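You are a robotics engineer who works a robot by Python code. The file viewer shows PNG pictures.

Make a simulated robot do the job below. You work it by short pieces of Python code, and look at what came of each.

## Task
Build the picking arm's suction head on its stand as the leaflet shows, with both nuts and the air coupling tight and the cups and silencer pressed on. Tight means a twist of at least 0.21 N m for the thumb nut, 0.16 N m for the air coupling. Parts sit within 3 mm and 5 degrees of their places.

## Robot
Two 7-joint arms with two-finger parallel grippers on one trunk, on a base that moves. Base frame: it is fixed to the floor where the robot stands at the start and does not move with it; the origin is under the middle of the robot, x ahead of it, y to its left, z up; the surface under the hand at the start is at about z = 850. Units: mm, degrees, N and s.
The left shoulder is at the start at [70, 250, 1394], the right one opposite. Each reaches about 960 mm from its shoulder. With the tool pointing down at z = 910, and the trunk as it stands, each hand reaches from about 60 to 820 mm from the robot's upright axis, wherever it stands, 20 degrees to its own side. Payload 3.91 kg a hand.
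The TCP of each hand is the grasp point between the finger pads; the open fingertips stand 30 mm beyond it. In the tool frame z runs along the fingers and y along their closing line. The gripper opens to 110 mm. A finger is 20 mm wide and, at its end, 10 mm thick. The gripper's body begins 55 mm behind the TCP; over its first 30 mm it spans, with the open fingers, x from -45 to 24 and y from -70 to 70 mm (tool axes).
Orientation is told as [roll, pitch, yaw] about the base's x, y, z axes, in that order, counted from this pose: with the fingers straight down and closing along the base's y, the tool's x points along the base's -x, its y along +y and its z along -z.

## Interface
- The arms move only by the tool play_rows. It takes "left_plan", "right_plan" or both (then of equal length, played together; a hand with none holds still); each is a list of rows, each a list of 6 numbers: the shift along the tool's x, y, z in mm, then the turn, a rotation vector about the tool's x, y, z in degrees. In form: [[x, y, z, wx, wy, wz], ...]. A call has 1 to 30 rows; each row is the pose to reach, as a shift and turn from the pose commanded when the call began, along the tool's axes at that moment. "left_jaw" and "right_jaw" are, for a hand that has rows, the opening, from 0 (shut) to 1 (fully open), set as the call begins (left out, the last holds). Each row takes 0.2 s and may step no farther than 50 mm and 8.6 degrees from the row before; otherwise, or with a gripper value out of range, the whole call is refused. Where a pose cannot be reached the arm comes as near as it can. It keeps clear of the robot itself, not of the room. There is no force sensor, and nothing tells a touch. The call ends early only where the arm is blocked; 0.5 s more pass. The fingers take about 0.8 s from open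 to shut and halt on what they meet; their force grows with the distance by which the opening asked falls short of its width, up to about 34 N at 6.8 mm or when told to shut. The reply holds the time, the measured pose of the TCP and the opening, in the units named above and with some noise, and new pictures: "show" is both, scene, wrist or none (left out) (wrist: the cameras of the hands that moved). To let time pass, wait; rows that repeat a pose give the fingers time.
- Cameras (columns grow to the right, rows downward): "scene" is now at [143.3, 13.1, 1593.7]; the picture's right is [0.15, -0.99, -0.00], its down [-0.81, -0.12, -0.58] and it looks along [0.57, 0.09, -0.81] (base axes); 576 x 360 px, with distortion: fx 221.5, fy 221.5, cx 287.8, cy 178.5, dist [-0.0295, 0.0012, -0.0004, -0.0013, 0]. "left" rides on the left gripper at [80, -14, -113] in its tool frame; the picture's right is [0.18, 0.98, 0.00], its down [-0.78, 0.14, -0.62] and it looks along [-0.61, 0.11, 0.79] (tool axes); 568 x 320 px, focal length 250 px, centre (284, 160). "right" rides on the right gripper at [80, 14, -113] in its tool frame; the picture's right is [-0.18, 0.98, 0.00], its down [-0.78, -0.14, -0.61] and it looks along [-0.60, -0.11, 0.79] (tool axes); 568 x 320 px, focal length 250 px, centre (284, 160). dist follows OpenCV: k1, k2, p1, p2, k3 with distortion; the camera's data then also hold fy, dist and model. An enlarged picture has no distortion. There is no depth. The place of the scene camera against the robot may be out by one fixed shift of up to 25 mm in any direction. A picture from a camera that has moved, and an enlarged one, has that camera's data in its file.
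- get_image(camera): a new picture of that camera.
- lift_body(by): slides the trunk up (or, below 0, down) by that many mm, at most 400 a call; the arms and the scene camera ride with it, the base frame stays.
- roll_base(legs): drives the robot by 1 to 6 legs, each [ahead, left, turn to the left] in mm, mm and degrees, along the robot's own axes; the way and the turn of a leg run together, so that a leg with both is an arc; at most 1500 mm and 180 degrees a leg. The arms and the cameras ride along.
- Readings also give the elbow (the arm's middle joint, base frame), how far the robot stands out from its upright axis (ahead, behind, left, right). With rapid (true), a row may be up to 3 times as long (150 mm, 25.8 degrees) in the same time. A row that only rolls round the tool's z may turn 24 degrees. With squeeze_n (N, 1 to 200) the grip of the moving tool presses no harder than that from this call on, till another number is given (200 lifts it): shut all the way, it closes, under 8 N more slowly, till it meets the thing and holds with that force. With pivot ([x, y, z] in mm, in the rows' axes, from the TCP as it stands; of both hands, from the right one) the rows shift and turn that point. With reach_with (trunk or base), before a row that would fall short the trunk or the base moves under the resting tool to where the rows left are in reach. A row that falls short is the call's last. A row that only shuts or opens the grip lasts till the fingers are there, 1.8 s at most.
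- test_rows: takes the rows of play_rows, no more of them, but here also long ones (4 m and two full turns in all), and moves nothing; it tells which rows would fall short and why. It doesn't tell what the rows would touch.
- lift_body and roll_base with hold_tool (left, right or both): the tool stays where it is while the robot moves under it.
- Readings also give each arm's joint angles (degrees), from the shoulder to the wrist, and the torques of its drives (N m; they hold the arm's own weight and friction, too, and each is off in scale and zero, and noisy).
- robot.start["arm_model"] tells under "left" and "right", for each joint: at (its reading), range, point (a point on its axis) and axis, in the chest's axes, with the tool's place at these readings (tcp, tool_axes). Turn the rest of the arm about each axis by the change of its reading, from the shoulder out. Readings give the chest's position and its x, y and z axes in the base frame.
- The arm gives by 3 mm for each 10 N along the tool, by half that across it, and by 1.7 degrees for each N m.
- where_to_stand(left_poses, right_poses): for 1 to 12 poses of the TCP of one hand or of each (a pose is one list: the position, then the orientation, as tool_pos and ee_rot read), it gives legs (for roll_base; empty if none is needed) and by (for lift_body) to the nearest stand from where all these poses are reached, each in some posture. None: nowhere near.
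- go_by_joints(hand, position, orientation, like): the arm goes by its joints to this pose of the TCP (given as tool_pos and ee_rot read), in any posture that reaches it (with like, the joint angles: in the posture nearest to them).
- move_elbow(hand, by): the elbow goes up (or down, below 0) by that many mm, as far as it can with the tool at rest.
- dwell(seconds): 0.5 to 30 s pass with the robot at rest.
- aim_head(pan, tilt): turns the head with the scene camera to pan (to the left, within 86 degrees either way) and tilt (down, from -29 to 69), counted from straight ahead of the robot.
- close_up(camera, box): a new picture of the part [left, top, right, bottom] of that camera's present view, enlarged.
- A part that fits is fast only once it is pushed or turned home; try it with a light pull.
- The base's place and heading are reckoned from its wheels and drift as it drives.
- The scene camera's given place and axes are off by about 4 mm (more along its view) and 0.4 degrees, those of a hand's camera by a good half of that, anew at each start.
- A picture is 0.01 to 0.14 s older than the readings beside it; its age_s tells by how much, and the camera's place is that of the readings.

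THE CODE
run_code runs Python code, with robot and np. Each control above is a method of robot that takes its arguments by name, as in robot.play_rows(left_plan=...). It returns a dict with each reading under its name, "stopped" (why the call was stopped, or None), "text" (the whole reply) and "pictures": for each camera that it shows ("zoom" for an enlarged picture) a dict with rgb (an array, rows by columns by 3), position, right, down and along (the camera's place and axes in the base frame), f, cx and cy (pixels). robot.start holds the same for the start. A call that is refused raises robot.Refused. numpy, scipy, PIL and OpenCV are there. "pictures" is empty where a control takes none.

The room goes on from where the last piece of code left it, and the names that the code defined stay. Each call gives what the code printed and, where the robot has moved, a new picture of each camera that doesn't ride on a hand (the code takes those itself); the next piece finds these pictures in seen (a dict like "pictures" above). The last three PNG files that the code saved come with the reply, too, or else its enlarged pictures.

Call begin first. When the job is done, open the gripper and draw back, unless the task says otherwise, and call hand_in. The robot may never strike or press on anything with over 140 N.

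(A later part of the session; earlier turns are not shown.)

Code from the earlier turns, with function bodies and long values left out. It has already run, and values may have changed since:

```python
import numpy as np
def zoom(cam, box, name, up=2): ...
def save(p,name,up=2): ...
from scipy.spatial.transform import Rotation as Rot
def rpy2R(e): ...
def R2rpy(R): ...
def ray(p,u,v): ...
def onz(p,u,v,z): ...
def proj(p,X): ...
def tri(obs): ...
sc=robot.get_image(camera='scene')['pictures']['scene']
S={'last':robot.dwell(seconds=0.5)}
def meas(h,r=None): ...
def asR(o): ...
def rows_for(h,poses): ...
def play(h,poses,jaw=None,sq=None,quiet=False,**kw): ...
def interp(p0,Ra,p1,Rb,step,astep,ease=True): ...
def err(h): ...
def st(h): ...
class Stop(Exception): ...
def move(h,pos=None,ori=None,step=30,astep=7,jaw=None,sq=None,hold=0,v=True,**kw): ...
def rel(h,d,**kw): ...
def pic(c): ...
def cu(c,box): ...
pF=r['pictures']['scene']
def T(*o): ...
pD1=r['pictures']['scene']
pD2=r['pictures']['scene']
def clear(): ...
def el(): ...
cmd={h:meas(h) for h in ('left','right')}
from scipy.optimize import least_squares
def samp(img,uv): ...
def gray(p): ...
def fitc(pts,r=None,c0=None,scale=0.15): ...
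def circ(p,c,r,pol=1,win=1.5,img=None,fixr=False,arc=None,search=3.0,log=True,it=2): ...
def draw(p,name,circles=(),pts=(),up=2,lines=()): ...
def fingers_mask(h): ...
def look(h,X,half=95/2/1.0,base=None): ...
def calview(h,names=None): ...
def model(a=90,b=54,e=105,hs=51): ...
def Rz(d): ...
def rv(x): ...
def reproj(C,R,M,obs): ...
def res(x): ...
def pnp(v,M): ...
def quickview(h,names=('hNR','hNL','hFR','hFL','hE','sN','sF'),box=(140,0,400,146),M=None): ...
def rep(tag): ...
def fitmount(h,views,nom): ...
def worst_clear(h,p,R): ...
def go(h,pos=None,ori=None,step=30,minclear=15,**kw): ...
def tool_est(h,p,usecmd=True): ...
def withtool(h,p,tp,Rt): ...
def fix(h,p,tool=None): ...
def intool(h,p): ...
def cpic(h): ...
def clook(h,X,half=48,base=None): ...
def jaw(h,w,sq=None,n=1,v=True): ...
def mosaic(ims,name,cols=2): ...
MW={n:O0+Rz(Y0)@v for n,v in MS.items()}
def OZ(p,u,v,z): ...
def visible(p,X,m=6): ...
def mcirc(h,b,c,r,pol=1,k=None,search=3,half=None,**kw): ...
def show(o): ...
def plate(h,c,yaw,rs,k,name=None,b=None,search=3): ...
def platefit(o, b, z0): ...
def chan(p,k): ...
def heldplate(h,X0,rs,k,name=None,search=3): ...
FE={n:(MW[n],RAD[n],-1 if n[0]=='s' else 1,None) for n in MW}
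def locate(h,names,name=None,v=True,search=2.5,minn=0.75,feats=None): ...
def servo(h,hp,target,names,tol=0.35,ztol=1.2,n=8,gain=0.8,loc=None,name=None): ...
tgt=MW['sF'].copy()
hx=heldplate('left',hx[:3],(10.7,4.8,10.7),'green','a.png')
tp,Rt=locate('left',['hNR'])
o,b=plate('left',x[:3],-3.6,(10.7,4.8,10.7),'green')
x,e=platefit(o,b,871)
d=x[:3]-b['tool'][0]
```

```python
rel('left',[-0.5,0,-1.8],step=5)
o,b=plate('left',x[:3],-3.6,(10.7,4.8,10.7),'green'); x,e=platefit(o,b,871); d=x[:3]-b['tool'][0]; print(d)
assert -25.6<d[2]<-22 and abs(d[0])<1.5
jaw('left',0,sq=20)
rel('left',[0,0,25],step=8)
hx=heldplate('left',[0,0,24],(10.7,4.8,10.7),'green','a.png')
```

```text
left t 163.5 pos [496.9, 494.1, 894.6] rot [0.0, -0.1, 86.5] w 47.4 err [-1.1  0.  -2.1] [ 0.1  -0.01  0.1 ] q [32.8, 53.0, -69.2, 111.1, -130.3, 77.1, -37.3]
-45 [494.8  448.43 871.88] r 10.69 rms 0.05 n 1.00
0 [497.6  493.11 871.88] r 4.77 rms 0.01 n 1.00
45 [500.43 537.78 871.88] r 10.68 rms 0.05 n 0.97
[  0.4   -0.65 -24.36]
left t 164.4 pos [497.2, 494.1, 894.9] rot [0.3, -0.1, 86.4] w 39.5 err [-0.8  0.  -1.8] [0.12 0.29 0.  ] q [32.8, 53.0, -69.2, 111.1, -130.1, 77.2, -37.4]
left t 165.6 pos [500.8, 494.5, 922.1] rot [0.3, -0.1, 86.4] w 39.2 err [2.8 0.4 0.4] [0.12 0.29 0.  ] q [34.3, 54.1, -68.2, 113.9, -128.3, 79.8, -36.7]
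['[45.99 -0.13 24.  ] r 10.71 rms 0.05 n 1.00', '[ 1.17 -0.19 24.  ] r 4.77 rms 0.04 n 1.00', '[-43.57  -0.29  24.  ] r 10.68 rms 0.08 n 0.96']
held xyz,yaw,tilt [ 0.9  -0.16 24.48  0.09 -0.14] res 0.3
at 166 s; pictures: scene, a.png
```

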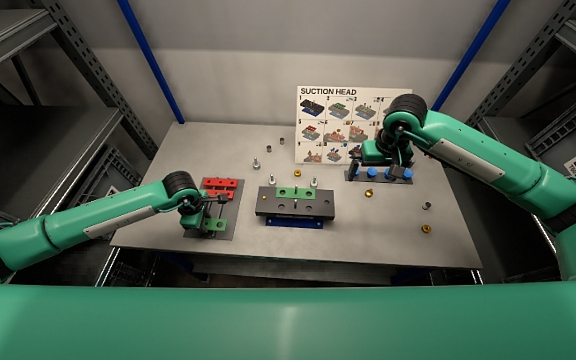

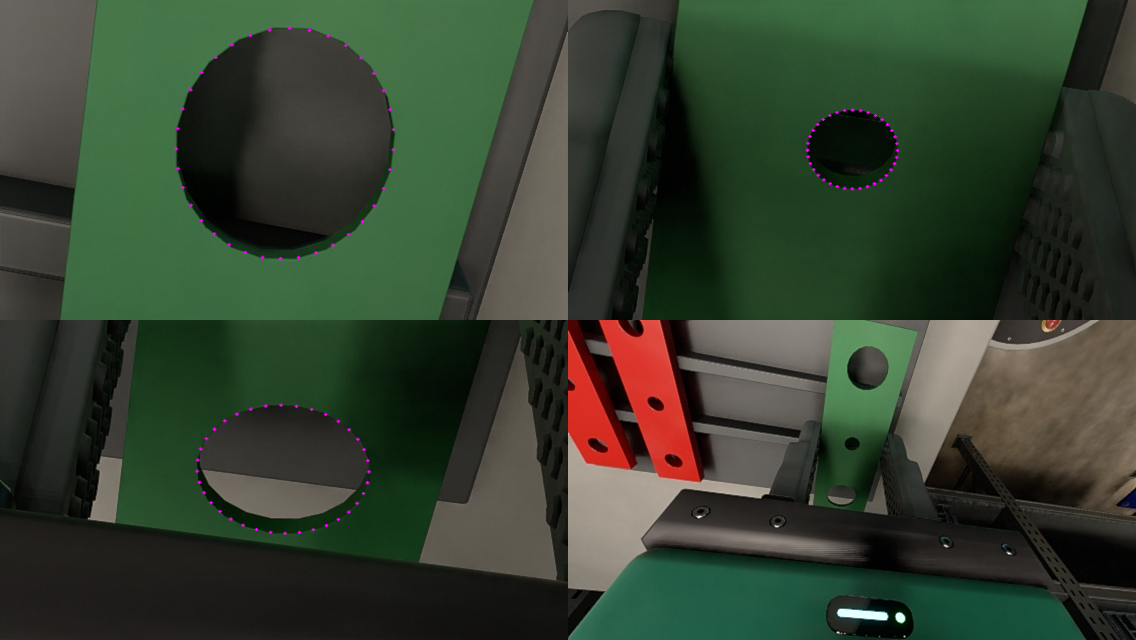

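```python
FE['gFR']=(np.array([593.9,152.59,931]),10.75,1,'green'); FE['gFL']=(np.array([600.1,242.55,931]),10.75,1,'green')
rng=np.random.default_rng(0)
def servo(h,hp,target,names,tol=0.35,ztol=1.2,n=10,gain=0.7,loc=None,name=None,dither=0.15):
    target=np.array(target,float); Rn=cmd[h][1]; hp=np.array(hp,float); log=[]
    for i in range(n):
        tp,Rt=(loc or (lambda:locate(h,names,v=False,name=name)))()
        e=target-(tp+Rt@hp); log.append(e)
        if loc is None and S['nloc']==0: raise Stop('no feature seen')
        if (np.linalg.norm(e[:2])<tol*(1+0.05*i) and abs(e[2])<ztol) or i==n-1: break
        g=gain if np.linalg.norm(e)<1.5 else 0.9
        Rb=rv(np.r_[rng.uniform(-dither,dither,2),0])@Rn if i>=1 else cmd[h][1]
        P=cmd[h][0]+cmd[h][1]@hp+e*[g,g,g if abs(e[2])>0.5*ztol else 0]
        move(h,P-Rb@hp,Rb,step=5,v=False)
    print('  servo',len(log),'first',log[0],'last',e,'n',S.get('nloc'))
    return e
go('left',[500,480,1040],step=25); el()
go('left',[542.5,201,1040],step=30)
go('left',[542.5,202,1016],step=15)
servo('left',hx[:3],MW['sN']+[0,0,6],['gFR','gFL','hE'],name='a.png'); st('left')
```

```text
left t 167.0 pos [498.1, 478.8, 1039.9] rot [0.3, -0.1, 86.4] w 39.2 err [-1.9 -1.2 -0.1] [0.12 0.29 0.  ] q [42.5, 56.1, -62.6, 125.0, -118.0, 92.7, -31.8]
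elbows [303.9, 798.6, 1227.3] [359.5, -319.3, 1230.0] clear (30, 49) chest [74.6, 224.1, 1393.4]
left t 169.5 pos [543.1, 199.7, 1038.6] rot [-0.1, 0.1, 86.4] w 39.2 err [ 0.6 -1.3 -1.4] [-0.11 -0.09  0.  ] q [53.9, 14.8, -74.4, 103.6, -123.6, 101.5, -13.5]
left t 170.4 pos [542.2, 201.2, 1016.8] rot [-0.1, 0.0, 86.4] w 39.2 err [-0.3 -0.8  0.8] [-0.01 -0.1  -0.  ] q [52.6, 15.1, -75.9, 102.1, -125.1, 99.2, -14.4]
  servo 4 first [-0.14 -0.87 -8.04] last [-0.06  0.28  0.42] n 1
left t 172.7 pos [541.9, 201.2, 1008.1] rot [0.0, 0.0, 86.4] w 39.2 err [-1.15 -0.23 -0.66] [ 0.14  0.15 -0.  ] q [52.2, 14.9, -76.4, 101.3, -125.7, 98.4, -14.6]
at 173 s; pictures: scene, a.png
```

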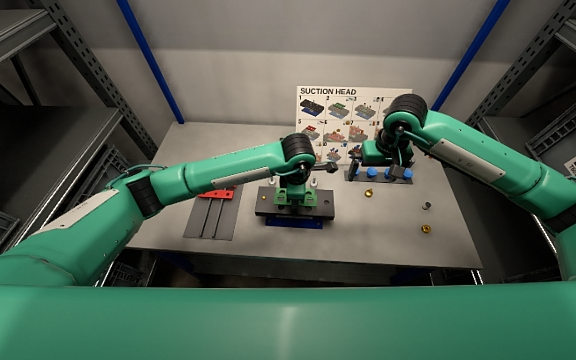

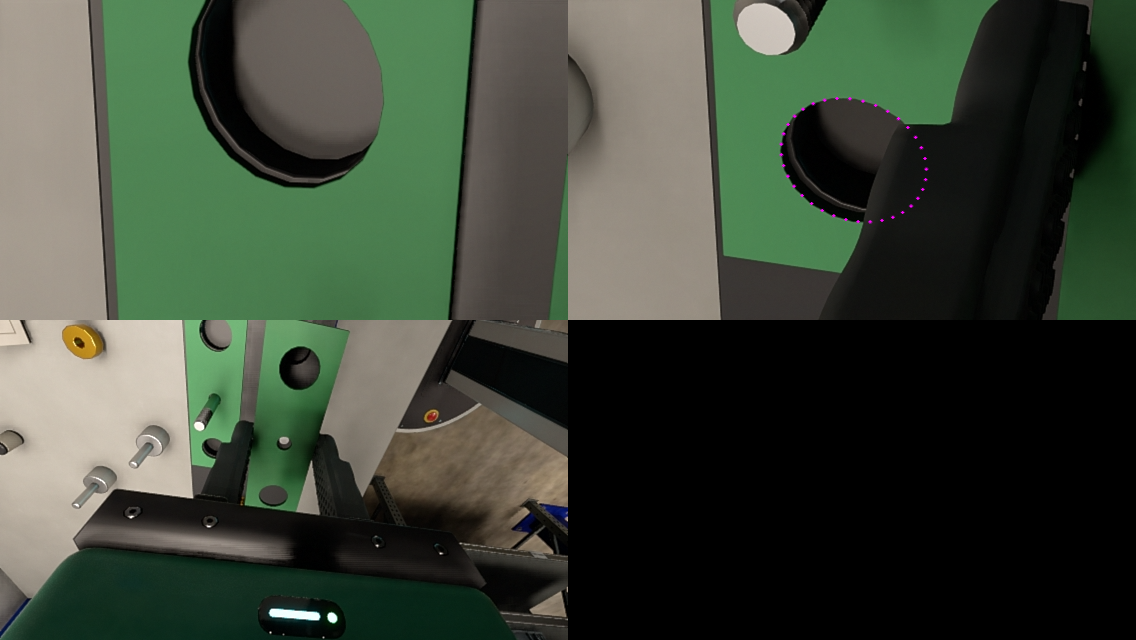

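```python
locate.__defaults__=(None,True,2.5,0.55,None)
NM=['gFR','gFL','sF']
tp,Rt=locate('left',NM); print(tp+Rt@hx[:3]-MW['sN'])
servo('left',hx[:3],MW['sN']+[0,0,6],NM)
rel('left',[0,0,-10],step=3)
tp,Rt=locate('left',NM); e=tp+Rt@hx[:3]-MW['sN']; print(e)
assert e[2]<-2.5
rel('left',[-e[0]*.7,-e[1]*.7,-20],step=4)
tp,Rt=locate('left',NM); e=tp+Rt@hx[:3]-MW['sN']; print(e)
rel('left',[-e[0]*.7,-e[1]*.7,-13],step=4)
tp,Rt=locate('left',NM); e=tp+Rt@hx[:3]-MW['sN']; print(e)
hx=heldplate('left',hx[:3],(10.7,4.8,10.7),'green','a.png')
```

```text
loc ['gFR', 'gFL', 'sF'] tool [ 542.44  200.74 1008.89] vs est [ 0.3  -0.48  0.35 -0.01  0.02 -0.02] maxres 0.6
[ 0.03 -0.52  6.01]
  servo 2 first [-0.05  0.49  0.03] last [-0.2  -0.28 -0.21] n 3
left t 174.3 pos [543.3, 201.6, 998.0] rot [0.0, 0.0, 86.4] w 39.2 err [ 0.28 -0.18 -0.76] [ 0.14  0.15 -0.  ] q [51.7, 15.1, -77.0, 100.6, -126.3, 97.3, -15.0]
  loc ['gFR', 'gFL', 'sF'] tool [542.57 201.4  999.13] vs est [-0.87  0.03  0.78  0.02  0.06 -0.  ] maxres 1.2
[ 0.17  0.11 -3.75]
left t 175.8 pos [541.9, 200.9, 978.8] rot [-0.1, 0.0, 86.4] w 39.2 err [-1.   -0.8   0.04] [0.13 0.05 0.  ] q [50.7, 15.0, -78.1, 98.9, -127.6, 95.2, -15.8]
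  loc ['gFR', 'gFL', 'sF'] tool [543.21 201.14 979.03] vs est [ 0.89  0.05  0.36 -0.02  0.04  0.  ] maxres 1.0
[  0.82  -0.13 -23.85]
left t 177.0 pos [542.5, 203.1, 965.7] rot [0.0, 0.0, 86.4] w 39.2 err [ 0.18  1.31 -0.06] [ 0.14  0.15 -0.  ] q [49.2, 15.0, -78.0, 97.9, -129.1, 94.5, -16.8]
  loc ['gFR', 'gFL', 'sF'] tool [542.24 202.06 966.17] vs est [ 0.   -0.13  0.15 -0.05  0.05  0.03] maxres 1.0
[ -0.16   0.79 -36.71]
['[45.85 -0.07 24.48] r 10.73 rms 0.04 n 1.00', '[ 0.92 -0.11 24.48] r 4.81 rms 0.05 n 0.82', '[-44.02  -0.18  24.48] r 10.70 rms 0.05 n 1.00']
held xyz,yaw,tilt [ 0.81 -0.11 24.66  0.07 -0.01] res 0.2
at 177 s; pictures: scene, a.png
```

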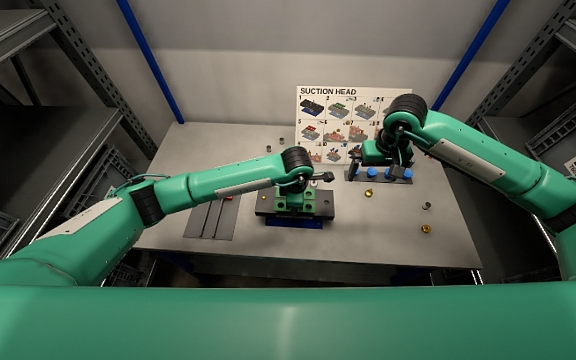

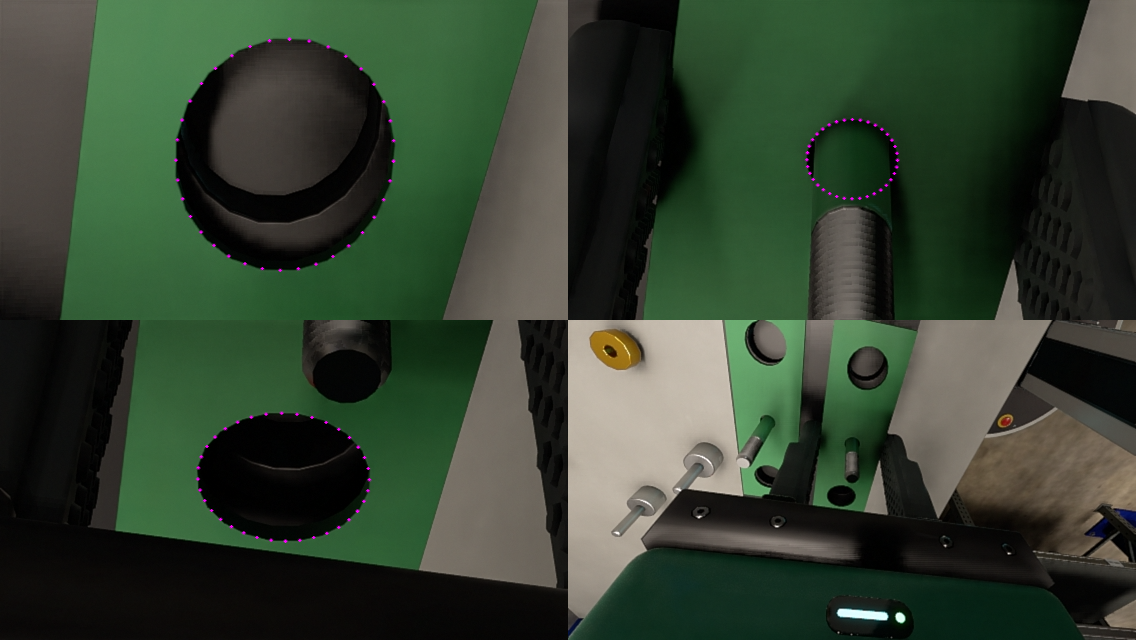

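```python
tgt=MW['sN'].copy(); tgt[2]=928+1.3+(30-hx[2])
servo('left',hx[:3],tgt,NM,ztol=0.9,tol=0.3); print(R2rpy(S['loc'][1]))
jaw('left',44,sq=20)
move('left',cmd['left'][0]+[0,0,20],[0,0,86.35],step=6)
go('left',[560,200,1040],step=15)
go('left',[569,200,1060],jaw=110)
b=cpic('left'); tp,Rt=locate('left',['hE','sN','sF']); b=withtool('left',b,tp,Rt)
for s in ('sN','sF'):
    o,_=plate('left',MW[s]*[1,1,0]+[0,0,931],-3.65,(10.7,4.8,10.7),'green',None,b=b)
    for oo,n in ((o[0],s[1]+'R'),(o[2],s[1]+'L')):
        if oo: print(n,oo['c']-MW['h'+n]); FE['g'+n]=(oo['c'],10.75,1,'green')
save(clook('left',[569,198,931],120,b),'a.png')
```

```text
servo 2 first [ 0.17 -0.91 -6.83] last [-0.2   0.1   0.06] n 3
[ 0.01 -0.01 86.4 ]
left t 178.9 pos [542.5, 201.5, 957.8] rot [-0.1, 0.1, 86.4] w 44.0 err [ 0.03  0.52 -1.81] [0.03 0.05 0.  ] q [48.9, 14.8, -78.4, 97.2, -129.6, 93.6, -17.1]
left t 180.2 pos [541.8, 200.9, 979.9] rot [-0.1, 0.1, 86.4] w 44.0 err [-0.67 -0.08  0.29] [-0.11 -0.09  0.05] q [50.2, 14.9, -77.4, 99.1, -128.1, 95.7, -16.1]
left t 181.5 pos [559.1, 199.5, 1040.6] rot [-0.1, 0.2, 86.4] w 44.0 err [-0.9 -0.5  0.6] [-0.21 -0.09  0.05] q [55.0, 14.3, -74.1, 100.8, -122.8, 100.7, -15.5]
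left t 182.3 pos [569.8, 199.3, 1060.6] rot [-0.1, 0.1, 86.3] w 110.0 err [ 0.8 -0.7  0.6] [-0.11 -0.09 -0.05] q [58.9, 14.6, -75.3, 100.4, -119.1, 100.3, -14.7]
  loc ['sN', 'sF'] tool [ 569.54  200.44 1060.55] vs est [ 0.31  0.76  0.34  0.01 -0.   -0.  ] maxres 0.1
-45 [539.91 154.76 931.  ] r 10.76 rms 0.05 n 1.00
0 [542.66 199.74 931.  ] r 4.86 rms 0.05 n 0.78
45 [545.43 244.72 931.  ] r 10.73 rms 0.05 n 1.00
NR [ 0.29 -0.71  3.  ]
NL [ 0.07 -0.56  3.  ]
-45 [594.43 152.56 931.  ] r 10.77 rms 0.05 n 0.68
0 [597.23 197.66 931.  ] r 4.92 rms 0.07 n 0.67
45 [600.17 242.51 931.  ] r 10.74 rms 0.05 n 1.00
FR [0.91 0.53 3.  ]
FL [0.93 0.66 3.  ]
at 182 s; pictures: scene, a.png
```

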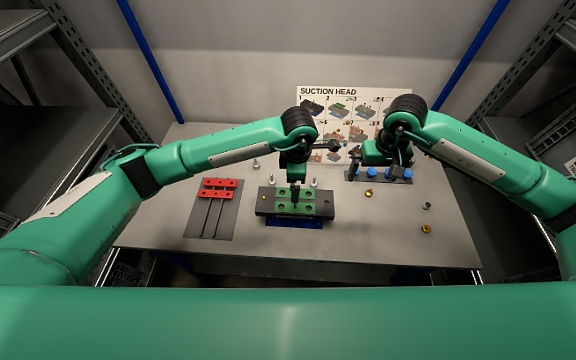

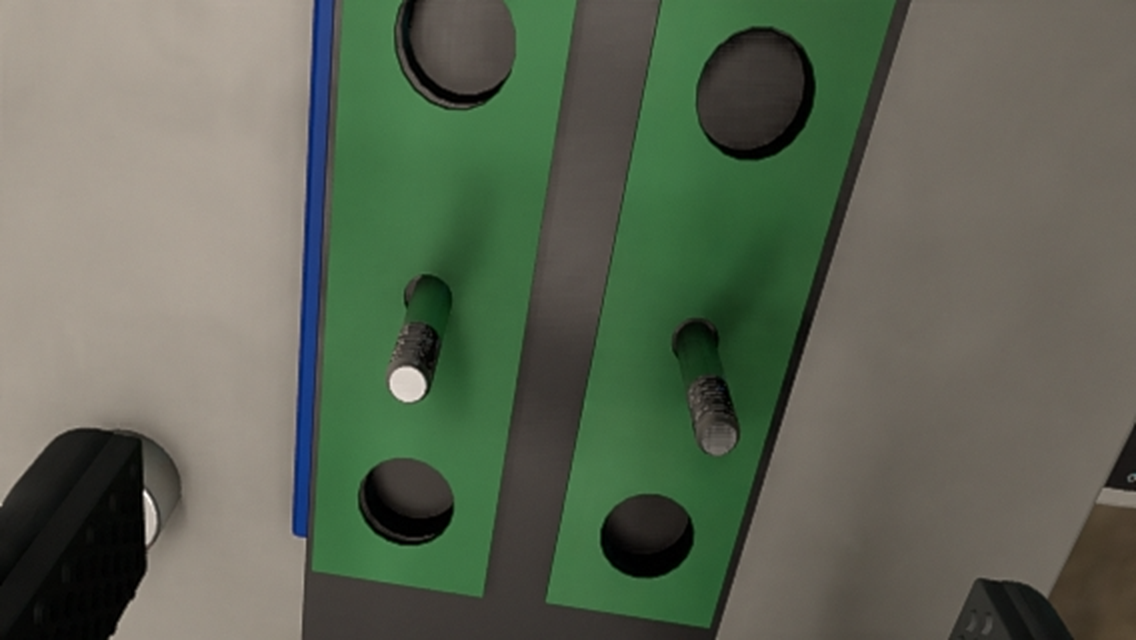

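```python
go('left',[640,330,1060],[0,0,0],step=30); el()
bA=cpic('left'); save(bA,'a.png')
go('left',[760,370,1040],[0,-10,-15],step=25); el()
bB=cpic('left'); save(bB,'b.png')
zB=clook('left',[890,280,865],70,bB); save(zB,'c.png')
```

```text
left t 185.5 pos [639.1, 329.6, 1060.6] rot [-0.2, -0.1, 0.0] w 110.0 err [-0.9 -0.4  0.6] [-0.2 -0.1 -0. ] q [69.0, 30.8, -83.3, 98.4, -108.6, 88.1, -113.2]
elbows [469.7, 661.2, 1273.3] [359.5, -319.3, 1230.0] clear (153, 49) chest [77.0, 223.8, 1393.5]
left t 187.2 pos [760.1, 368.7, 1038.2] rot [0.1, -10.1, -15.0] w 110.0 err [ 0.1 -1.3 -1.8] [ 0.07 -0.12  0.02] q [70.6, 29.0, -84.2, 80.4, -112.5, 75.4, -142.6]
elbows [476.6, 650.6, 1276.3] [362.4, -318.3, 1228.9] clear (163, 50) chest [75.8, 224.7, 1393.0]
at 187 s; pictures: scene, a.png, b.png, c.png
```

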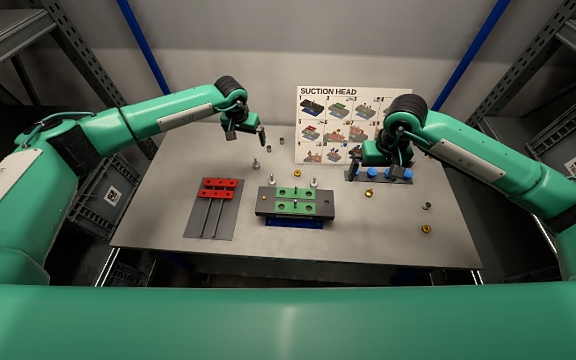

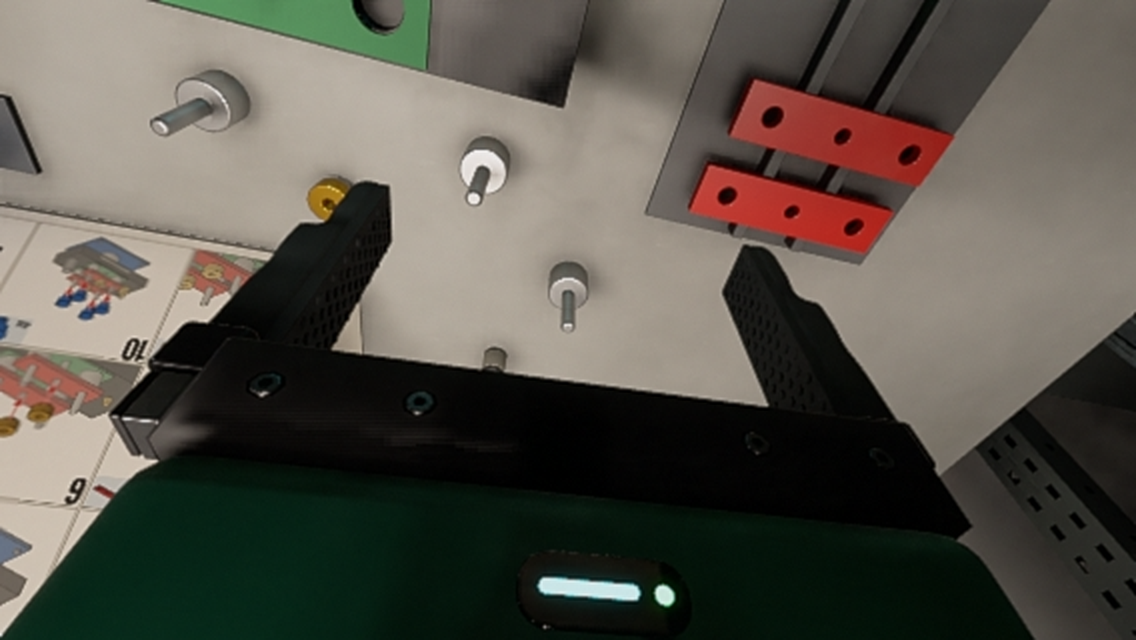

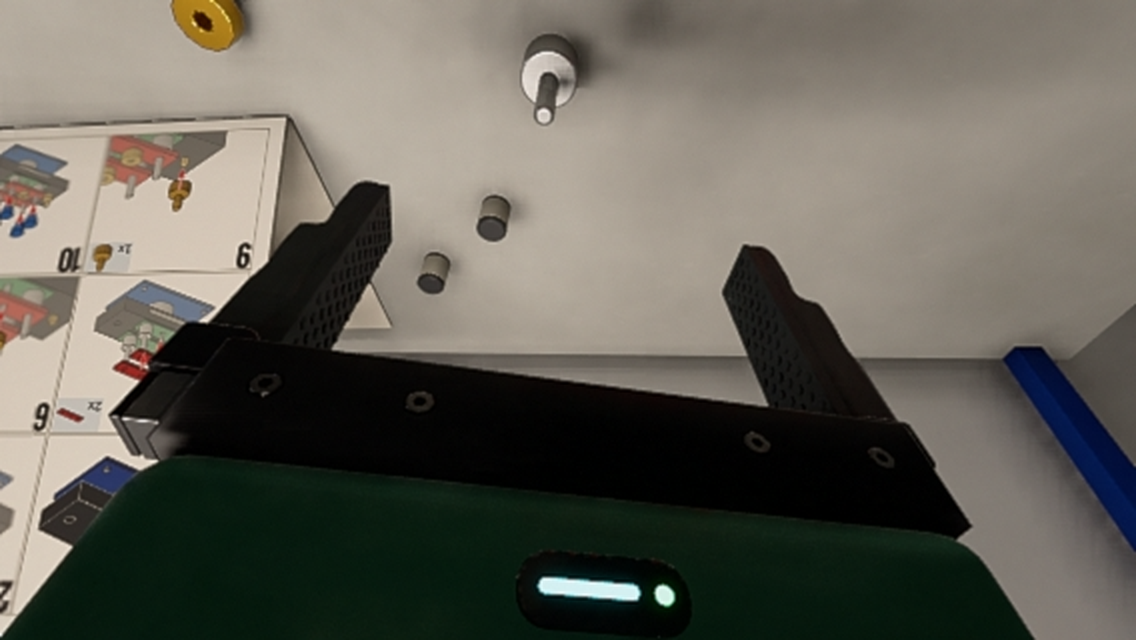

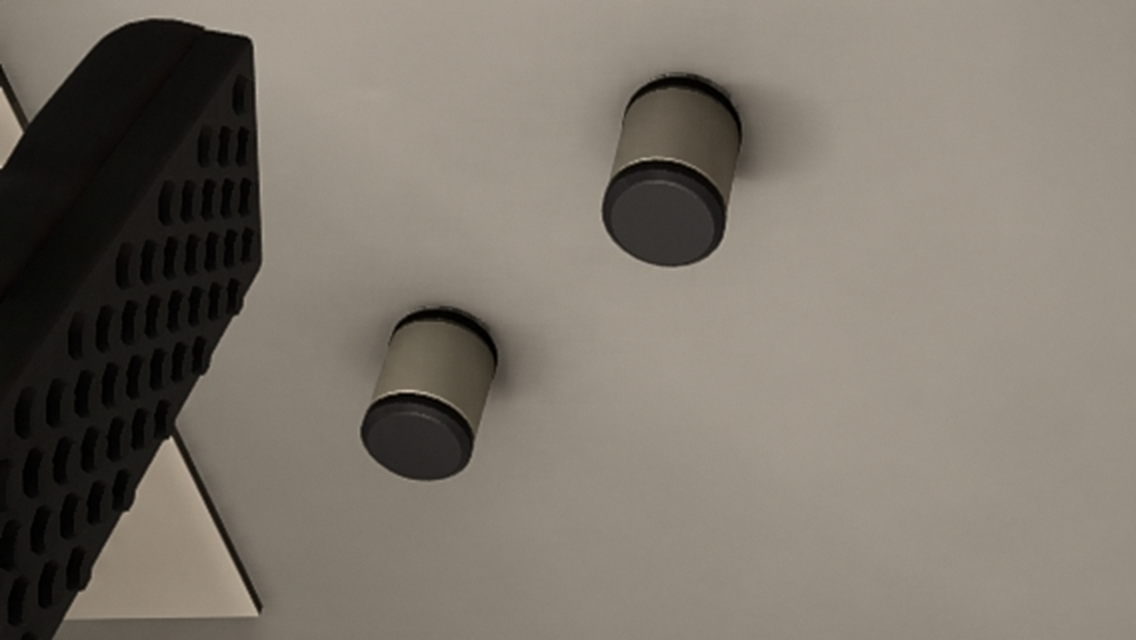

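```python
print('leaf base front-left',OZ(bB,290,116,851),'back-left',OZ(bB,391,326,851),OZ(zB,262,610,851))
print('stem1 tip',T((bA,568,327),(bB,544,116)),'stem2 tip', OZ(bA,474,199,909),'stem3',OZ(bA,160,127,909))
sc2=pic('scene')
# filter: fit centre, radius, height from silhouette points
def cylfit(p,side,bot,top,topr=None):
    def res(x):
        cx,cy,r,H,rt=x; e=[]
        for u,v in side:
            d=ray(p,u/2,v/2)[:2]; d/=np.linalg.norm(d); w=np.array([cx,cy])-p['position'][:2]; e.append(abs(d[0]*w[1]-d[1]*w[0])-r)
        for u,v in bot: e.append(np.linalg.norm(OZ(p,u,v,851)[:2]-[cx,cy])-r)
        for u,v in top: e.append(np.linalg.norm(OZ(p,u,v,850+H)[:2]-[cx,cy])-rt)
        return e
    c=OZ(p,*np.mean(top,0),876); s=least_squares(res,[c[0],c[1],10,26,8.5]); print(s.x,np.round(s.fun,2)); return s.x
f4=cylfit(zB,[(618,140),(737,165),(622,120)],[(683,74),(655,79),(715,84)],[(609,215),(720,228),(662,181),(668,264)])
f1=cylfit(zB,[(381,370),(489,395),(386,350)],[(443,308),(415,311),(473,318)],[(366,435),(466,450),(416,412),(425,479)])
for n,p,u,v in (('TL',pD2,601,151),('BL',pD2,597,300)): print(n,T((pD1,547,151) if n=='TL' else (pD1,548,300),(p,u,v),(sc,546,153) if n=='TL' else (sc,538,301),(pF,484,424) if n=='TL' else (pF,481,573)))
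# left edge of the leaflet in the hand view, on the plane y = const
for u,v in ((287,120),(270,255)):
    d=ray(bB,u/2,v/2); print(bB['position']+d*(192-bB['position'][1])/d[1])
```

```text
leaf base front-left [787.78 193.33 851.  ] back-left [978.65 186.9  851.  ] [979.27 188.09 851.  ]
stem1 tip [770.13 352.62 911.03] stem2 tip [689.6  283.82 909.  ] stem3 [678.92 120.87 909.  ]
[860.19 305.02  10.03  27.64   8.63] [ 0.05 -0.2   0.2   0.05 -0.21  0.11  0.12  0.41 -0.3  -0.23]
[907.15 249.99   9.95  27.36   8.71] [-0.1  -0.05  0.18  0.01 -0.1   0.06  0.15  0.23 -0.21 -0.17]
TL [ 959.33  192.26 1119.73]
BL [802.15 194.68 862.27]
[788.86 192.   853.66]
[830.18 192.   928.27]
at 187 s; pictures: none, as the robot has not moved
```

```python
for P,o in (([720,-150,1060],[0,-10,-20]),([760,-200,1040],[0,-15,-20]),([650,-100,1060],[0,0,-20]),([600,-100,1060],[0,0,-20])): print(worst_clear('right',P,rpy2R(o)))
go('right',[660,-70,1060],[0,0,-25],step=25); el()
bC=cpic('right'); save(bC,'a.png')
go('right',[760,-200,1040],[0,-15,-25],step=25); el()
bD=cpic('right'); save(bD,'b.png')
zD=clook('right',[850,-330,865],100,bD); save(zD,'c.png')
```

```text
(np.float64(42.0272510998783), np.float64(578.0115796959849))
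(np.float64(46.160435709602325), np.float64(617.574295398493))
(np.float64(36.34668759938529), np.float64(533.6429142264769))
(np.float64(12.888311682266249), np.float64(486.22782098942776))
right t 189.4 pos [660.0, -70.5, 1060.5] rot [0.0, -0.1, -24.8] w 109.6 err [ 0.  -0.5  0.5] [-0.04 -0.09  0.2 ] q [51.4, 47.2, -57.3, 98.5, -114.9, 95.6, -112.4]
elbows [477.7, 652.2, 1276.2] [370.5, -307.5, 1224.7] clear (161, 62) chest [76.3, 224.5, 1393.0]
right t 191.6 pos [759.0, -198.1, 1041.5] rot [-0.2, -15.1, -24.8] w 109.6 err [-1.   1.9  1.5] [-0.22 -0.01  0.15] q [53.4, 49.6, -57.3, 81.4, -124.8, 80.0, -128.8]
elbows [474.4, 655.2, 1273.4] [370.2, -318.9, 1237.5] clear (158, 50) chest [76.8, 222.3, 1391.5]
at 192 s; pictures: scene, a.png, b.png, c.png
```

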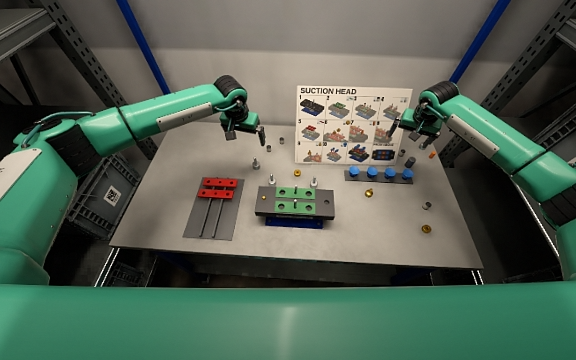

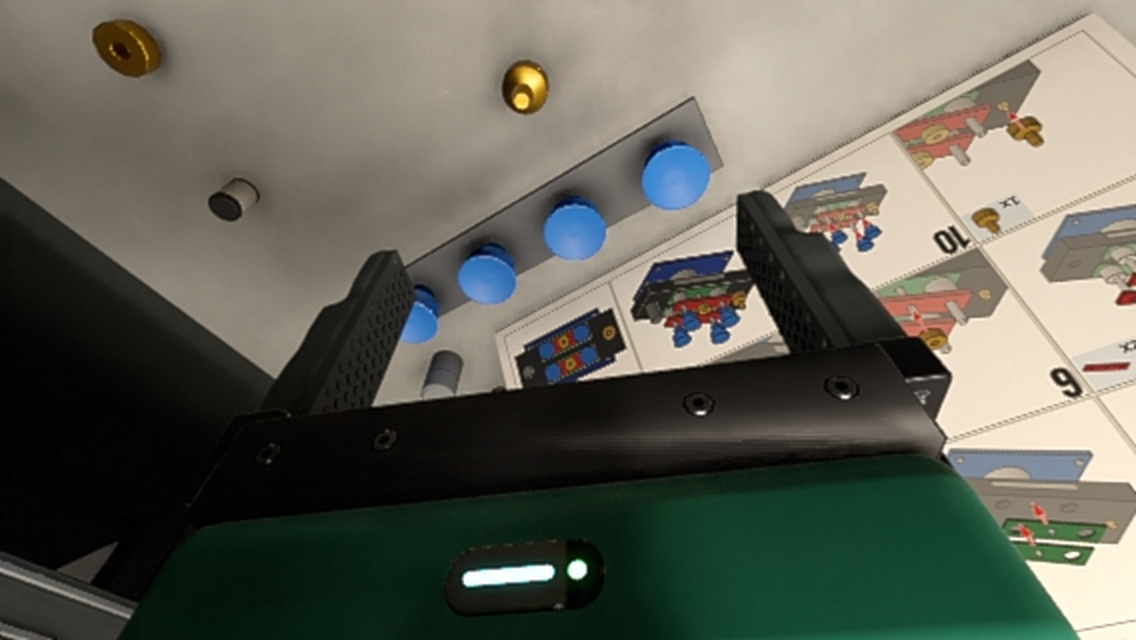

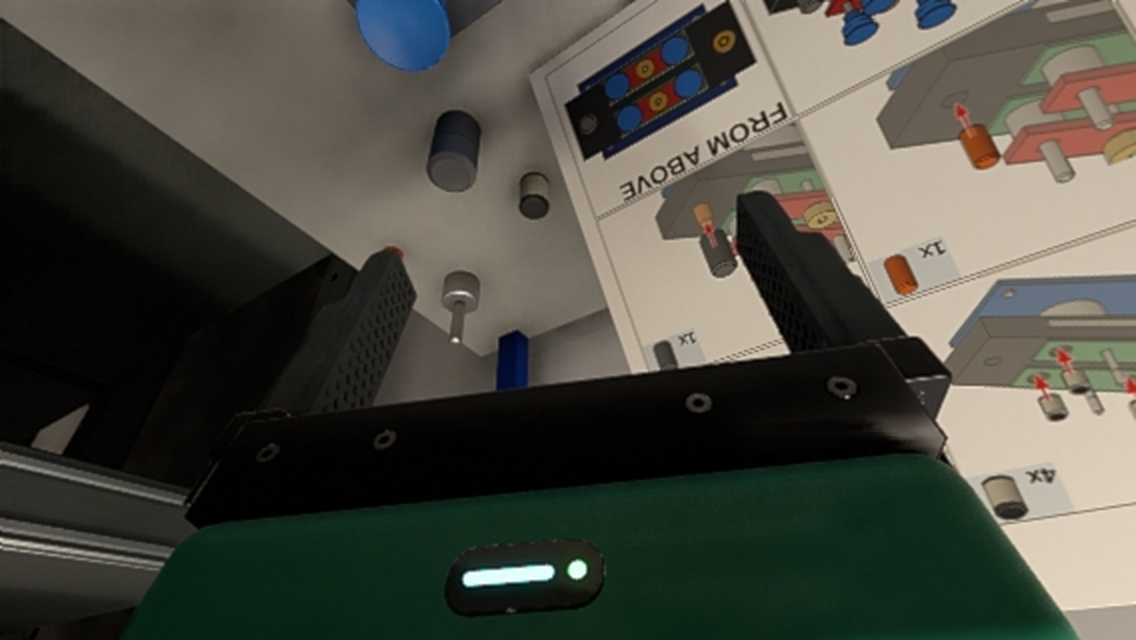

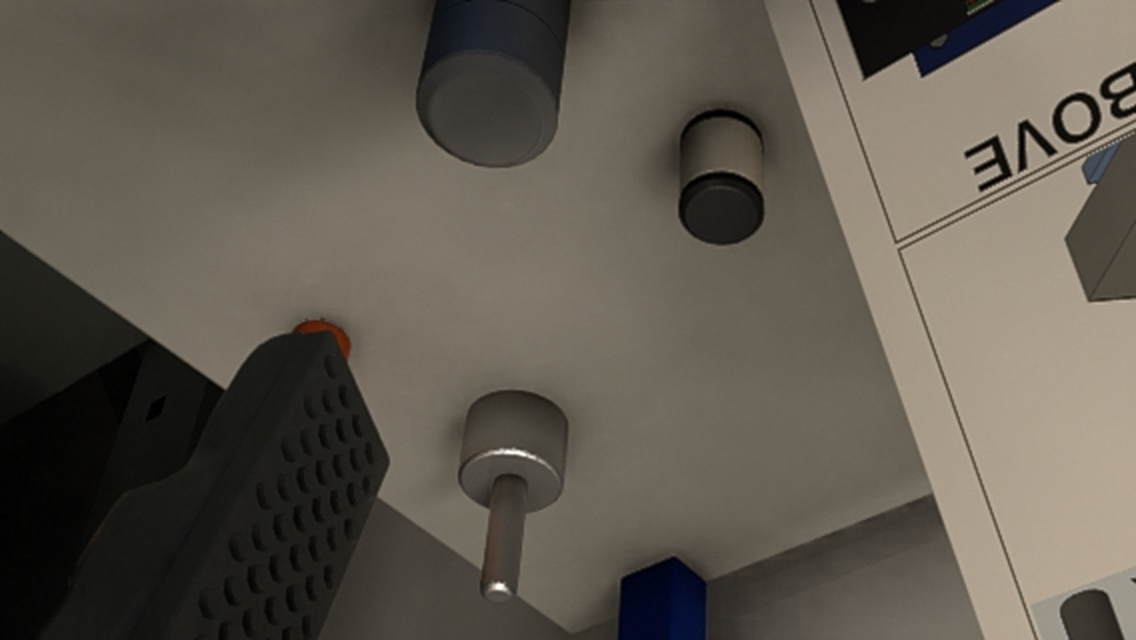

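```python
f3=cylfit(zD,[(680,165),(763,170),(681,150)],[(722,110),(700,115),(745,116)],[(685,214),(759,216),(722,186),(722,242)])
print('stem4 tip',OZ(zD,498,591,911),'orange base',OZ(zD,322,335,850))
z=clook('right',[800,-285,870],48,bD); save(z,'a.png')
print('sil top',OZ(zD,488,115,896))
print('leaf BR',OZ(bD,529,73,853),OZ(bC,495,332,853),'BL',OZ(bC,1093,14,853))
for u,v in ((530,75),(632,372)):
    d=ray(bD,u/2,v/2); 
    # leaflet plane from left edge: passes (788,192,853), leans 29 deg, yaw -2
    n=Rz(-2)@np.array([np.cos(np.radians(29)),0,-np.sin(np.radians(29))]); print(bD['position']+d*((np.array([788,192,853])-bD['position'])@n)/(d@n))
print('blue post',OZ(zD,674,557,850),OZ(zD,622,578,850),'table edge',OZ(zD,0,231,850),OZ(zD,572,633,850))
print('fil2',OZ(bC,226,206,877.5),'nut2',OZ(bC,121,52,864),'coup',OZ(bC,521,101,885),'cups',[OZ(bC,u,v,885) for u,v in ((676,179),(574,231),(487,276))])
sc2=pic('scene'); zs=zoom('scene',[385,135,449,175],'b.png')
zoom('scene',[370,95,466,155],'c.png')
```

```text
[ 838.03 -270.65    9.81   26.6     8.39] [ 0.11 -0.08 -0.03 -0.01 -0.06  0.07  0.08  0.16 -0.12 -0.12]
stem4 tip [ 882.2  -381.01  911.  ] orange base [ 824.37 -398.23  850.  ]
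sil top [ 777.65 -282.14  896.  ]
leaf BR [ 775.11 -225.74  853.  ] [ 775.3  -226.04  853.  ] BL [788.69 195.25 853.  ]
[ 775.12 -225.03  856.03]
[ 858.91 -226.71 1007.22]
blue post [ 963.46 -387.76  850.  ] [ 962.1  -409.53  850.  ] table edge [ 752.65 -432.81  850.  ] [ 977.23 -446.27  850.  ]
fil2 [ 580.41 -285.49  877.5 ] nut2 [ 492.18 -259.97  864.  ] coup [637.9 -86.8 885. ] cups [array([727.14, -37.21, 885.  ]), array([ 720.83, -108.17,  885.  ]), array([ 715.08, -177.72,  885.  ])]
at 192 s; pictures: a.png, b.png, c.png
```

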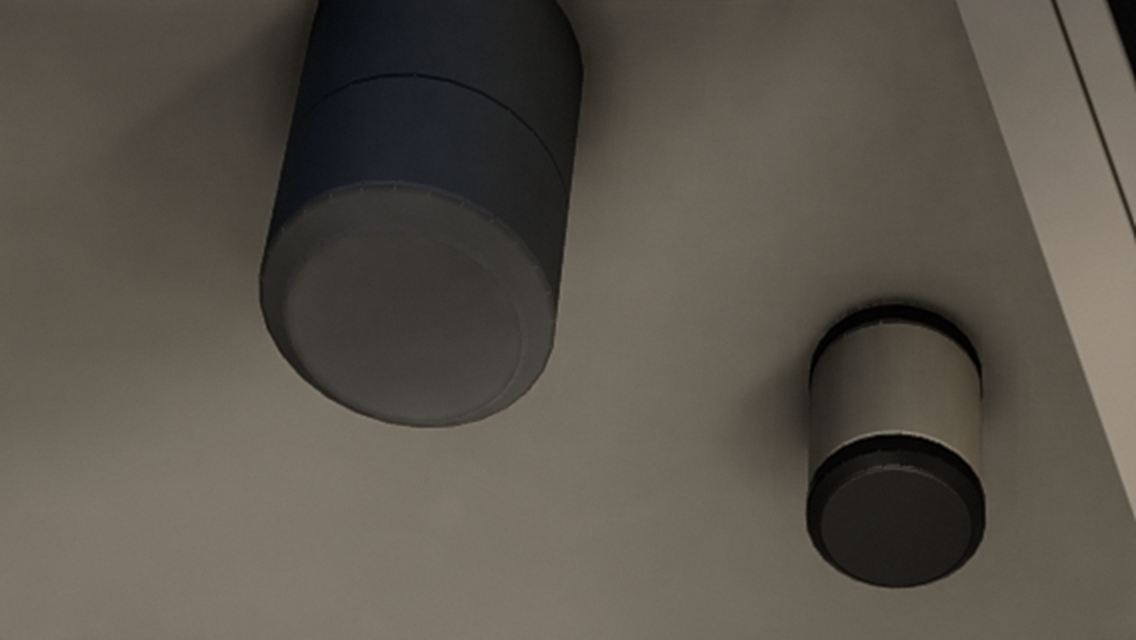

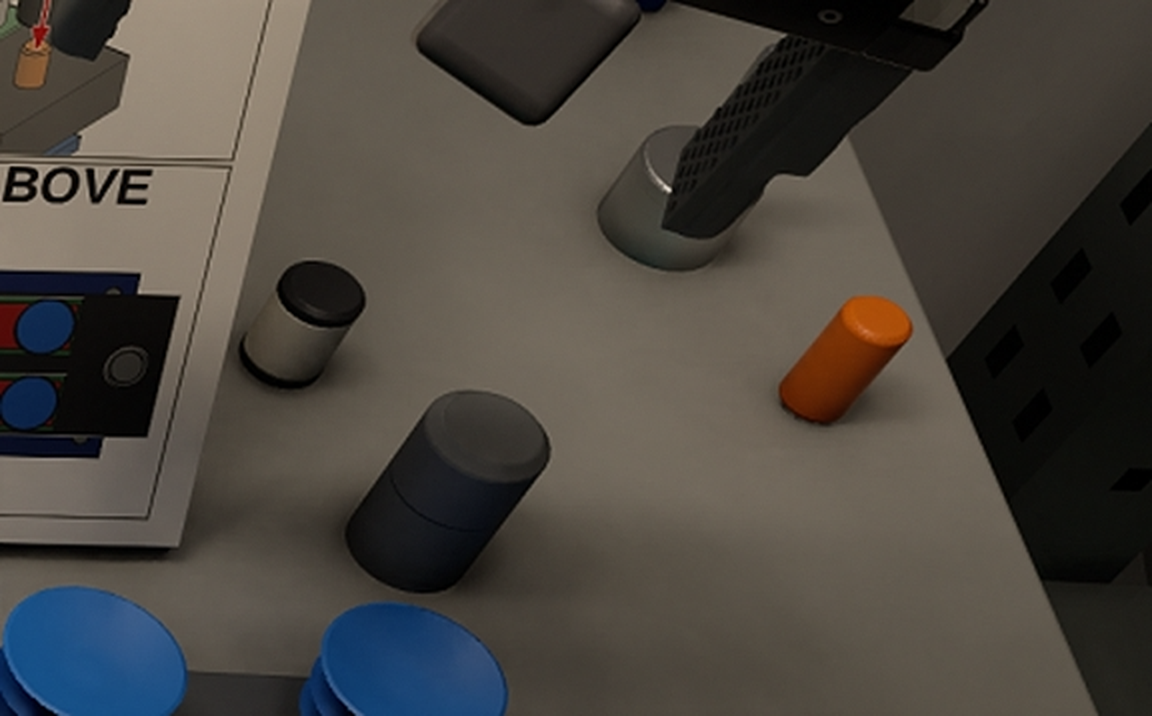

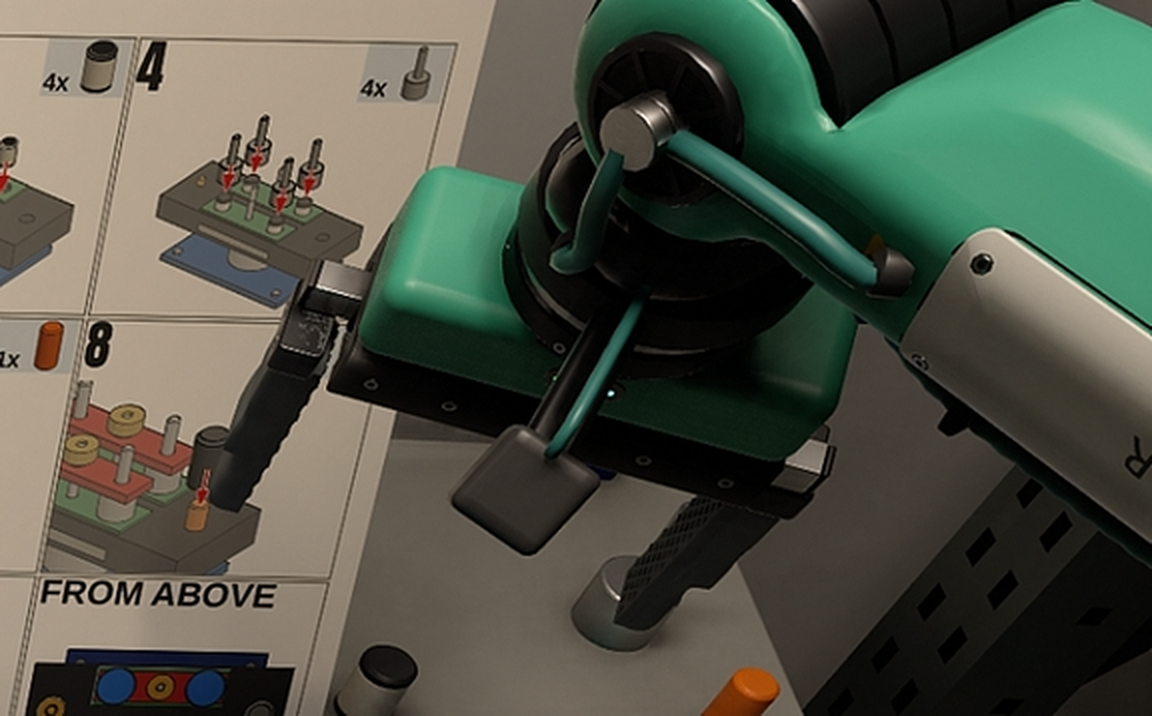

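```python
go('right',[700,-110,1100],[0,0,-10],step=25); el()
go('left',[600,300,1150],[0,0,0],step=25,jaw=40)
s0=pic('scene'); d=cmd['left'][0]+[0,0,80]-s0['position']; print(d)
go('left',None,[0,0,96],step=25)
Rv=Rot.from_euler('y',-30,degrees=True).as_matrix()@rpy2R([0,0,96])
go('left',[640,300,1150],Rv,step=25); el()
s0=pic('scene'); tp,Rt=meas('left'); u,v=proj(s0,tp+Rt@[0,0,-80])
z=cu('scene',[u-70,v-55,u+70,v+55])
def boxl(lo,hi):
    c=np.array([[x,y,zz] for x in (lo[0],hi[0]) for y in (lo[1],hi[1]) for zz in (lo[2],hi[2])],float)
    return [(c[i],c[j]) for i in range(8) for j in range(i) if bin(i^j).count('1')==1]
Ls=boxl([-10,20,-55],[10,30,30])+boxl([-45,-62,-125],[24,62,-55])
draw(z,'a.png',lines=[(tp+Rt@a,tp+Rt@b) for a,b in Ls]); save(z,'b.png')
```

```text
right t 193.1 pos [699.6, -109.1, 1101.4] rot [0.0, 0.3, -9.9] w 109.6 err [-0.4  0.9  1.4] [0.05 0.3  0.1 ] q [58.3, 48.0, -57.8, 91.3, -110.7, 97.4, -133.9]
elbows [474.4, 655.2, 1273.4] [389.8, -310.1, 1256.7] clear (158, 61) chest [77.6, 223.4, 1391.7]
left t 195.5 pos [599.5, 299.0, 1148.4] rot [-0.2, -0.1, 0.4] w 39.8 err [-0.5 -1.  -1.6] [-0.2 -0.1  0.4] q [74.5, 29.1, -79.3, 107.4, -102.4, 96.6, -103.7]
[ 385.1   76.4 -362.6]
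left t 198.8 pos [600.3, 299.8, 1149.6] rot [0.1, -0.1, 96.4] w 39.8 err [ 0.3 -0.2 -0.4] [0.09 0.11 0.4 ] q [71.4, 28.3, -75.5, 107.0, -104.3, 99.7, -8.4]
left t 200.4 pos [641.4, 299.6, 1150.6] rot [-29.9, 2.8, 95.1] w 39.8 err [ 1.4 -0.4  0.6] [ 0.2  -0.02 -0.1 ] q [71.9, 30.9, -82.1, 115.9, -134.7, 91.1, -2.8]
elbows [474.8, 663.7, 1290.6] [386.2, -309.7, 1252.7] clear (150, 61) chest [76.8, 222.8, 1394.8]
at 200 s; pictures: scene, a.png, b.png
```

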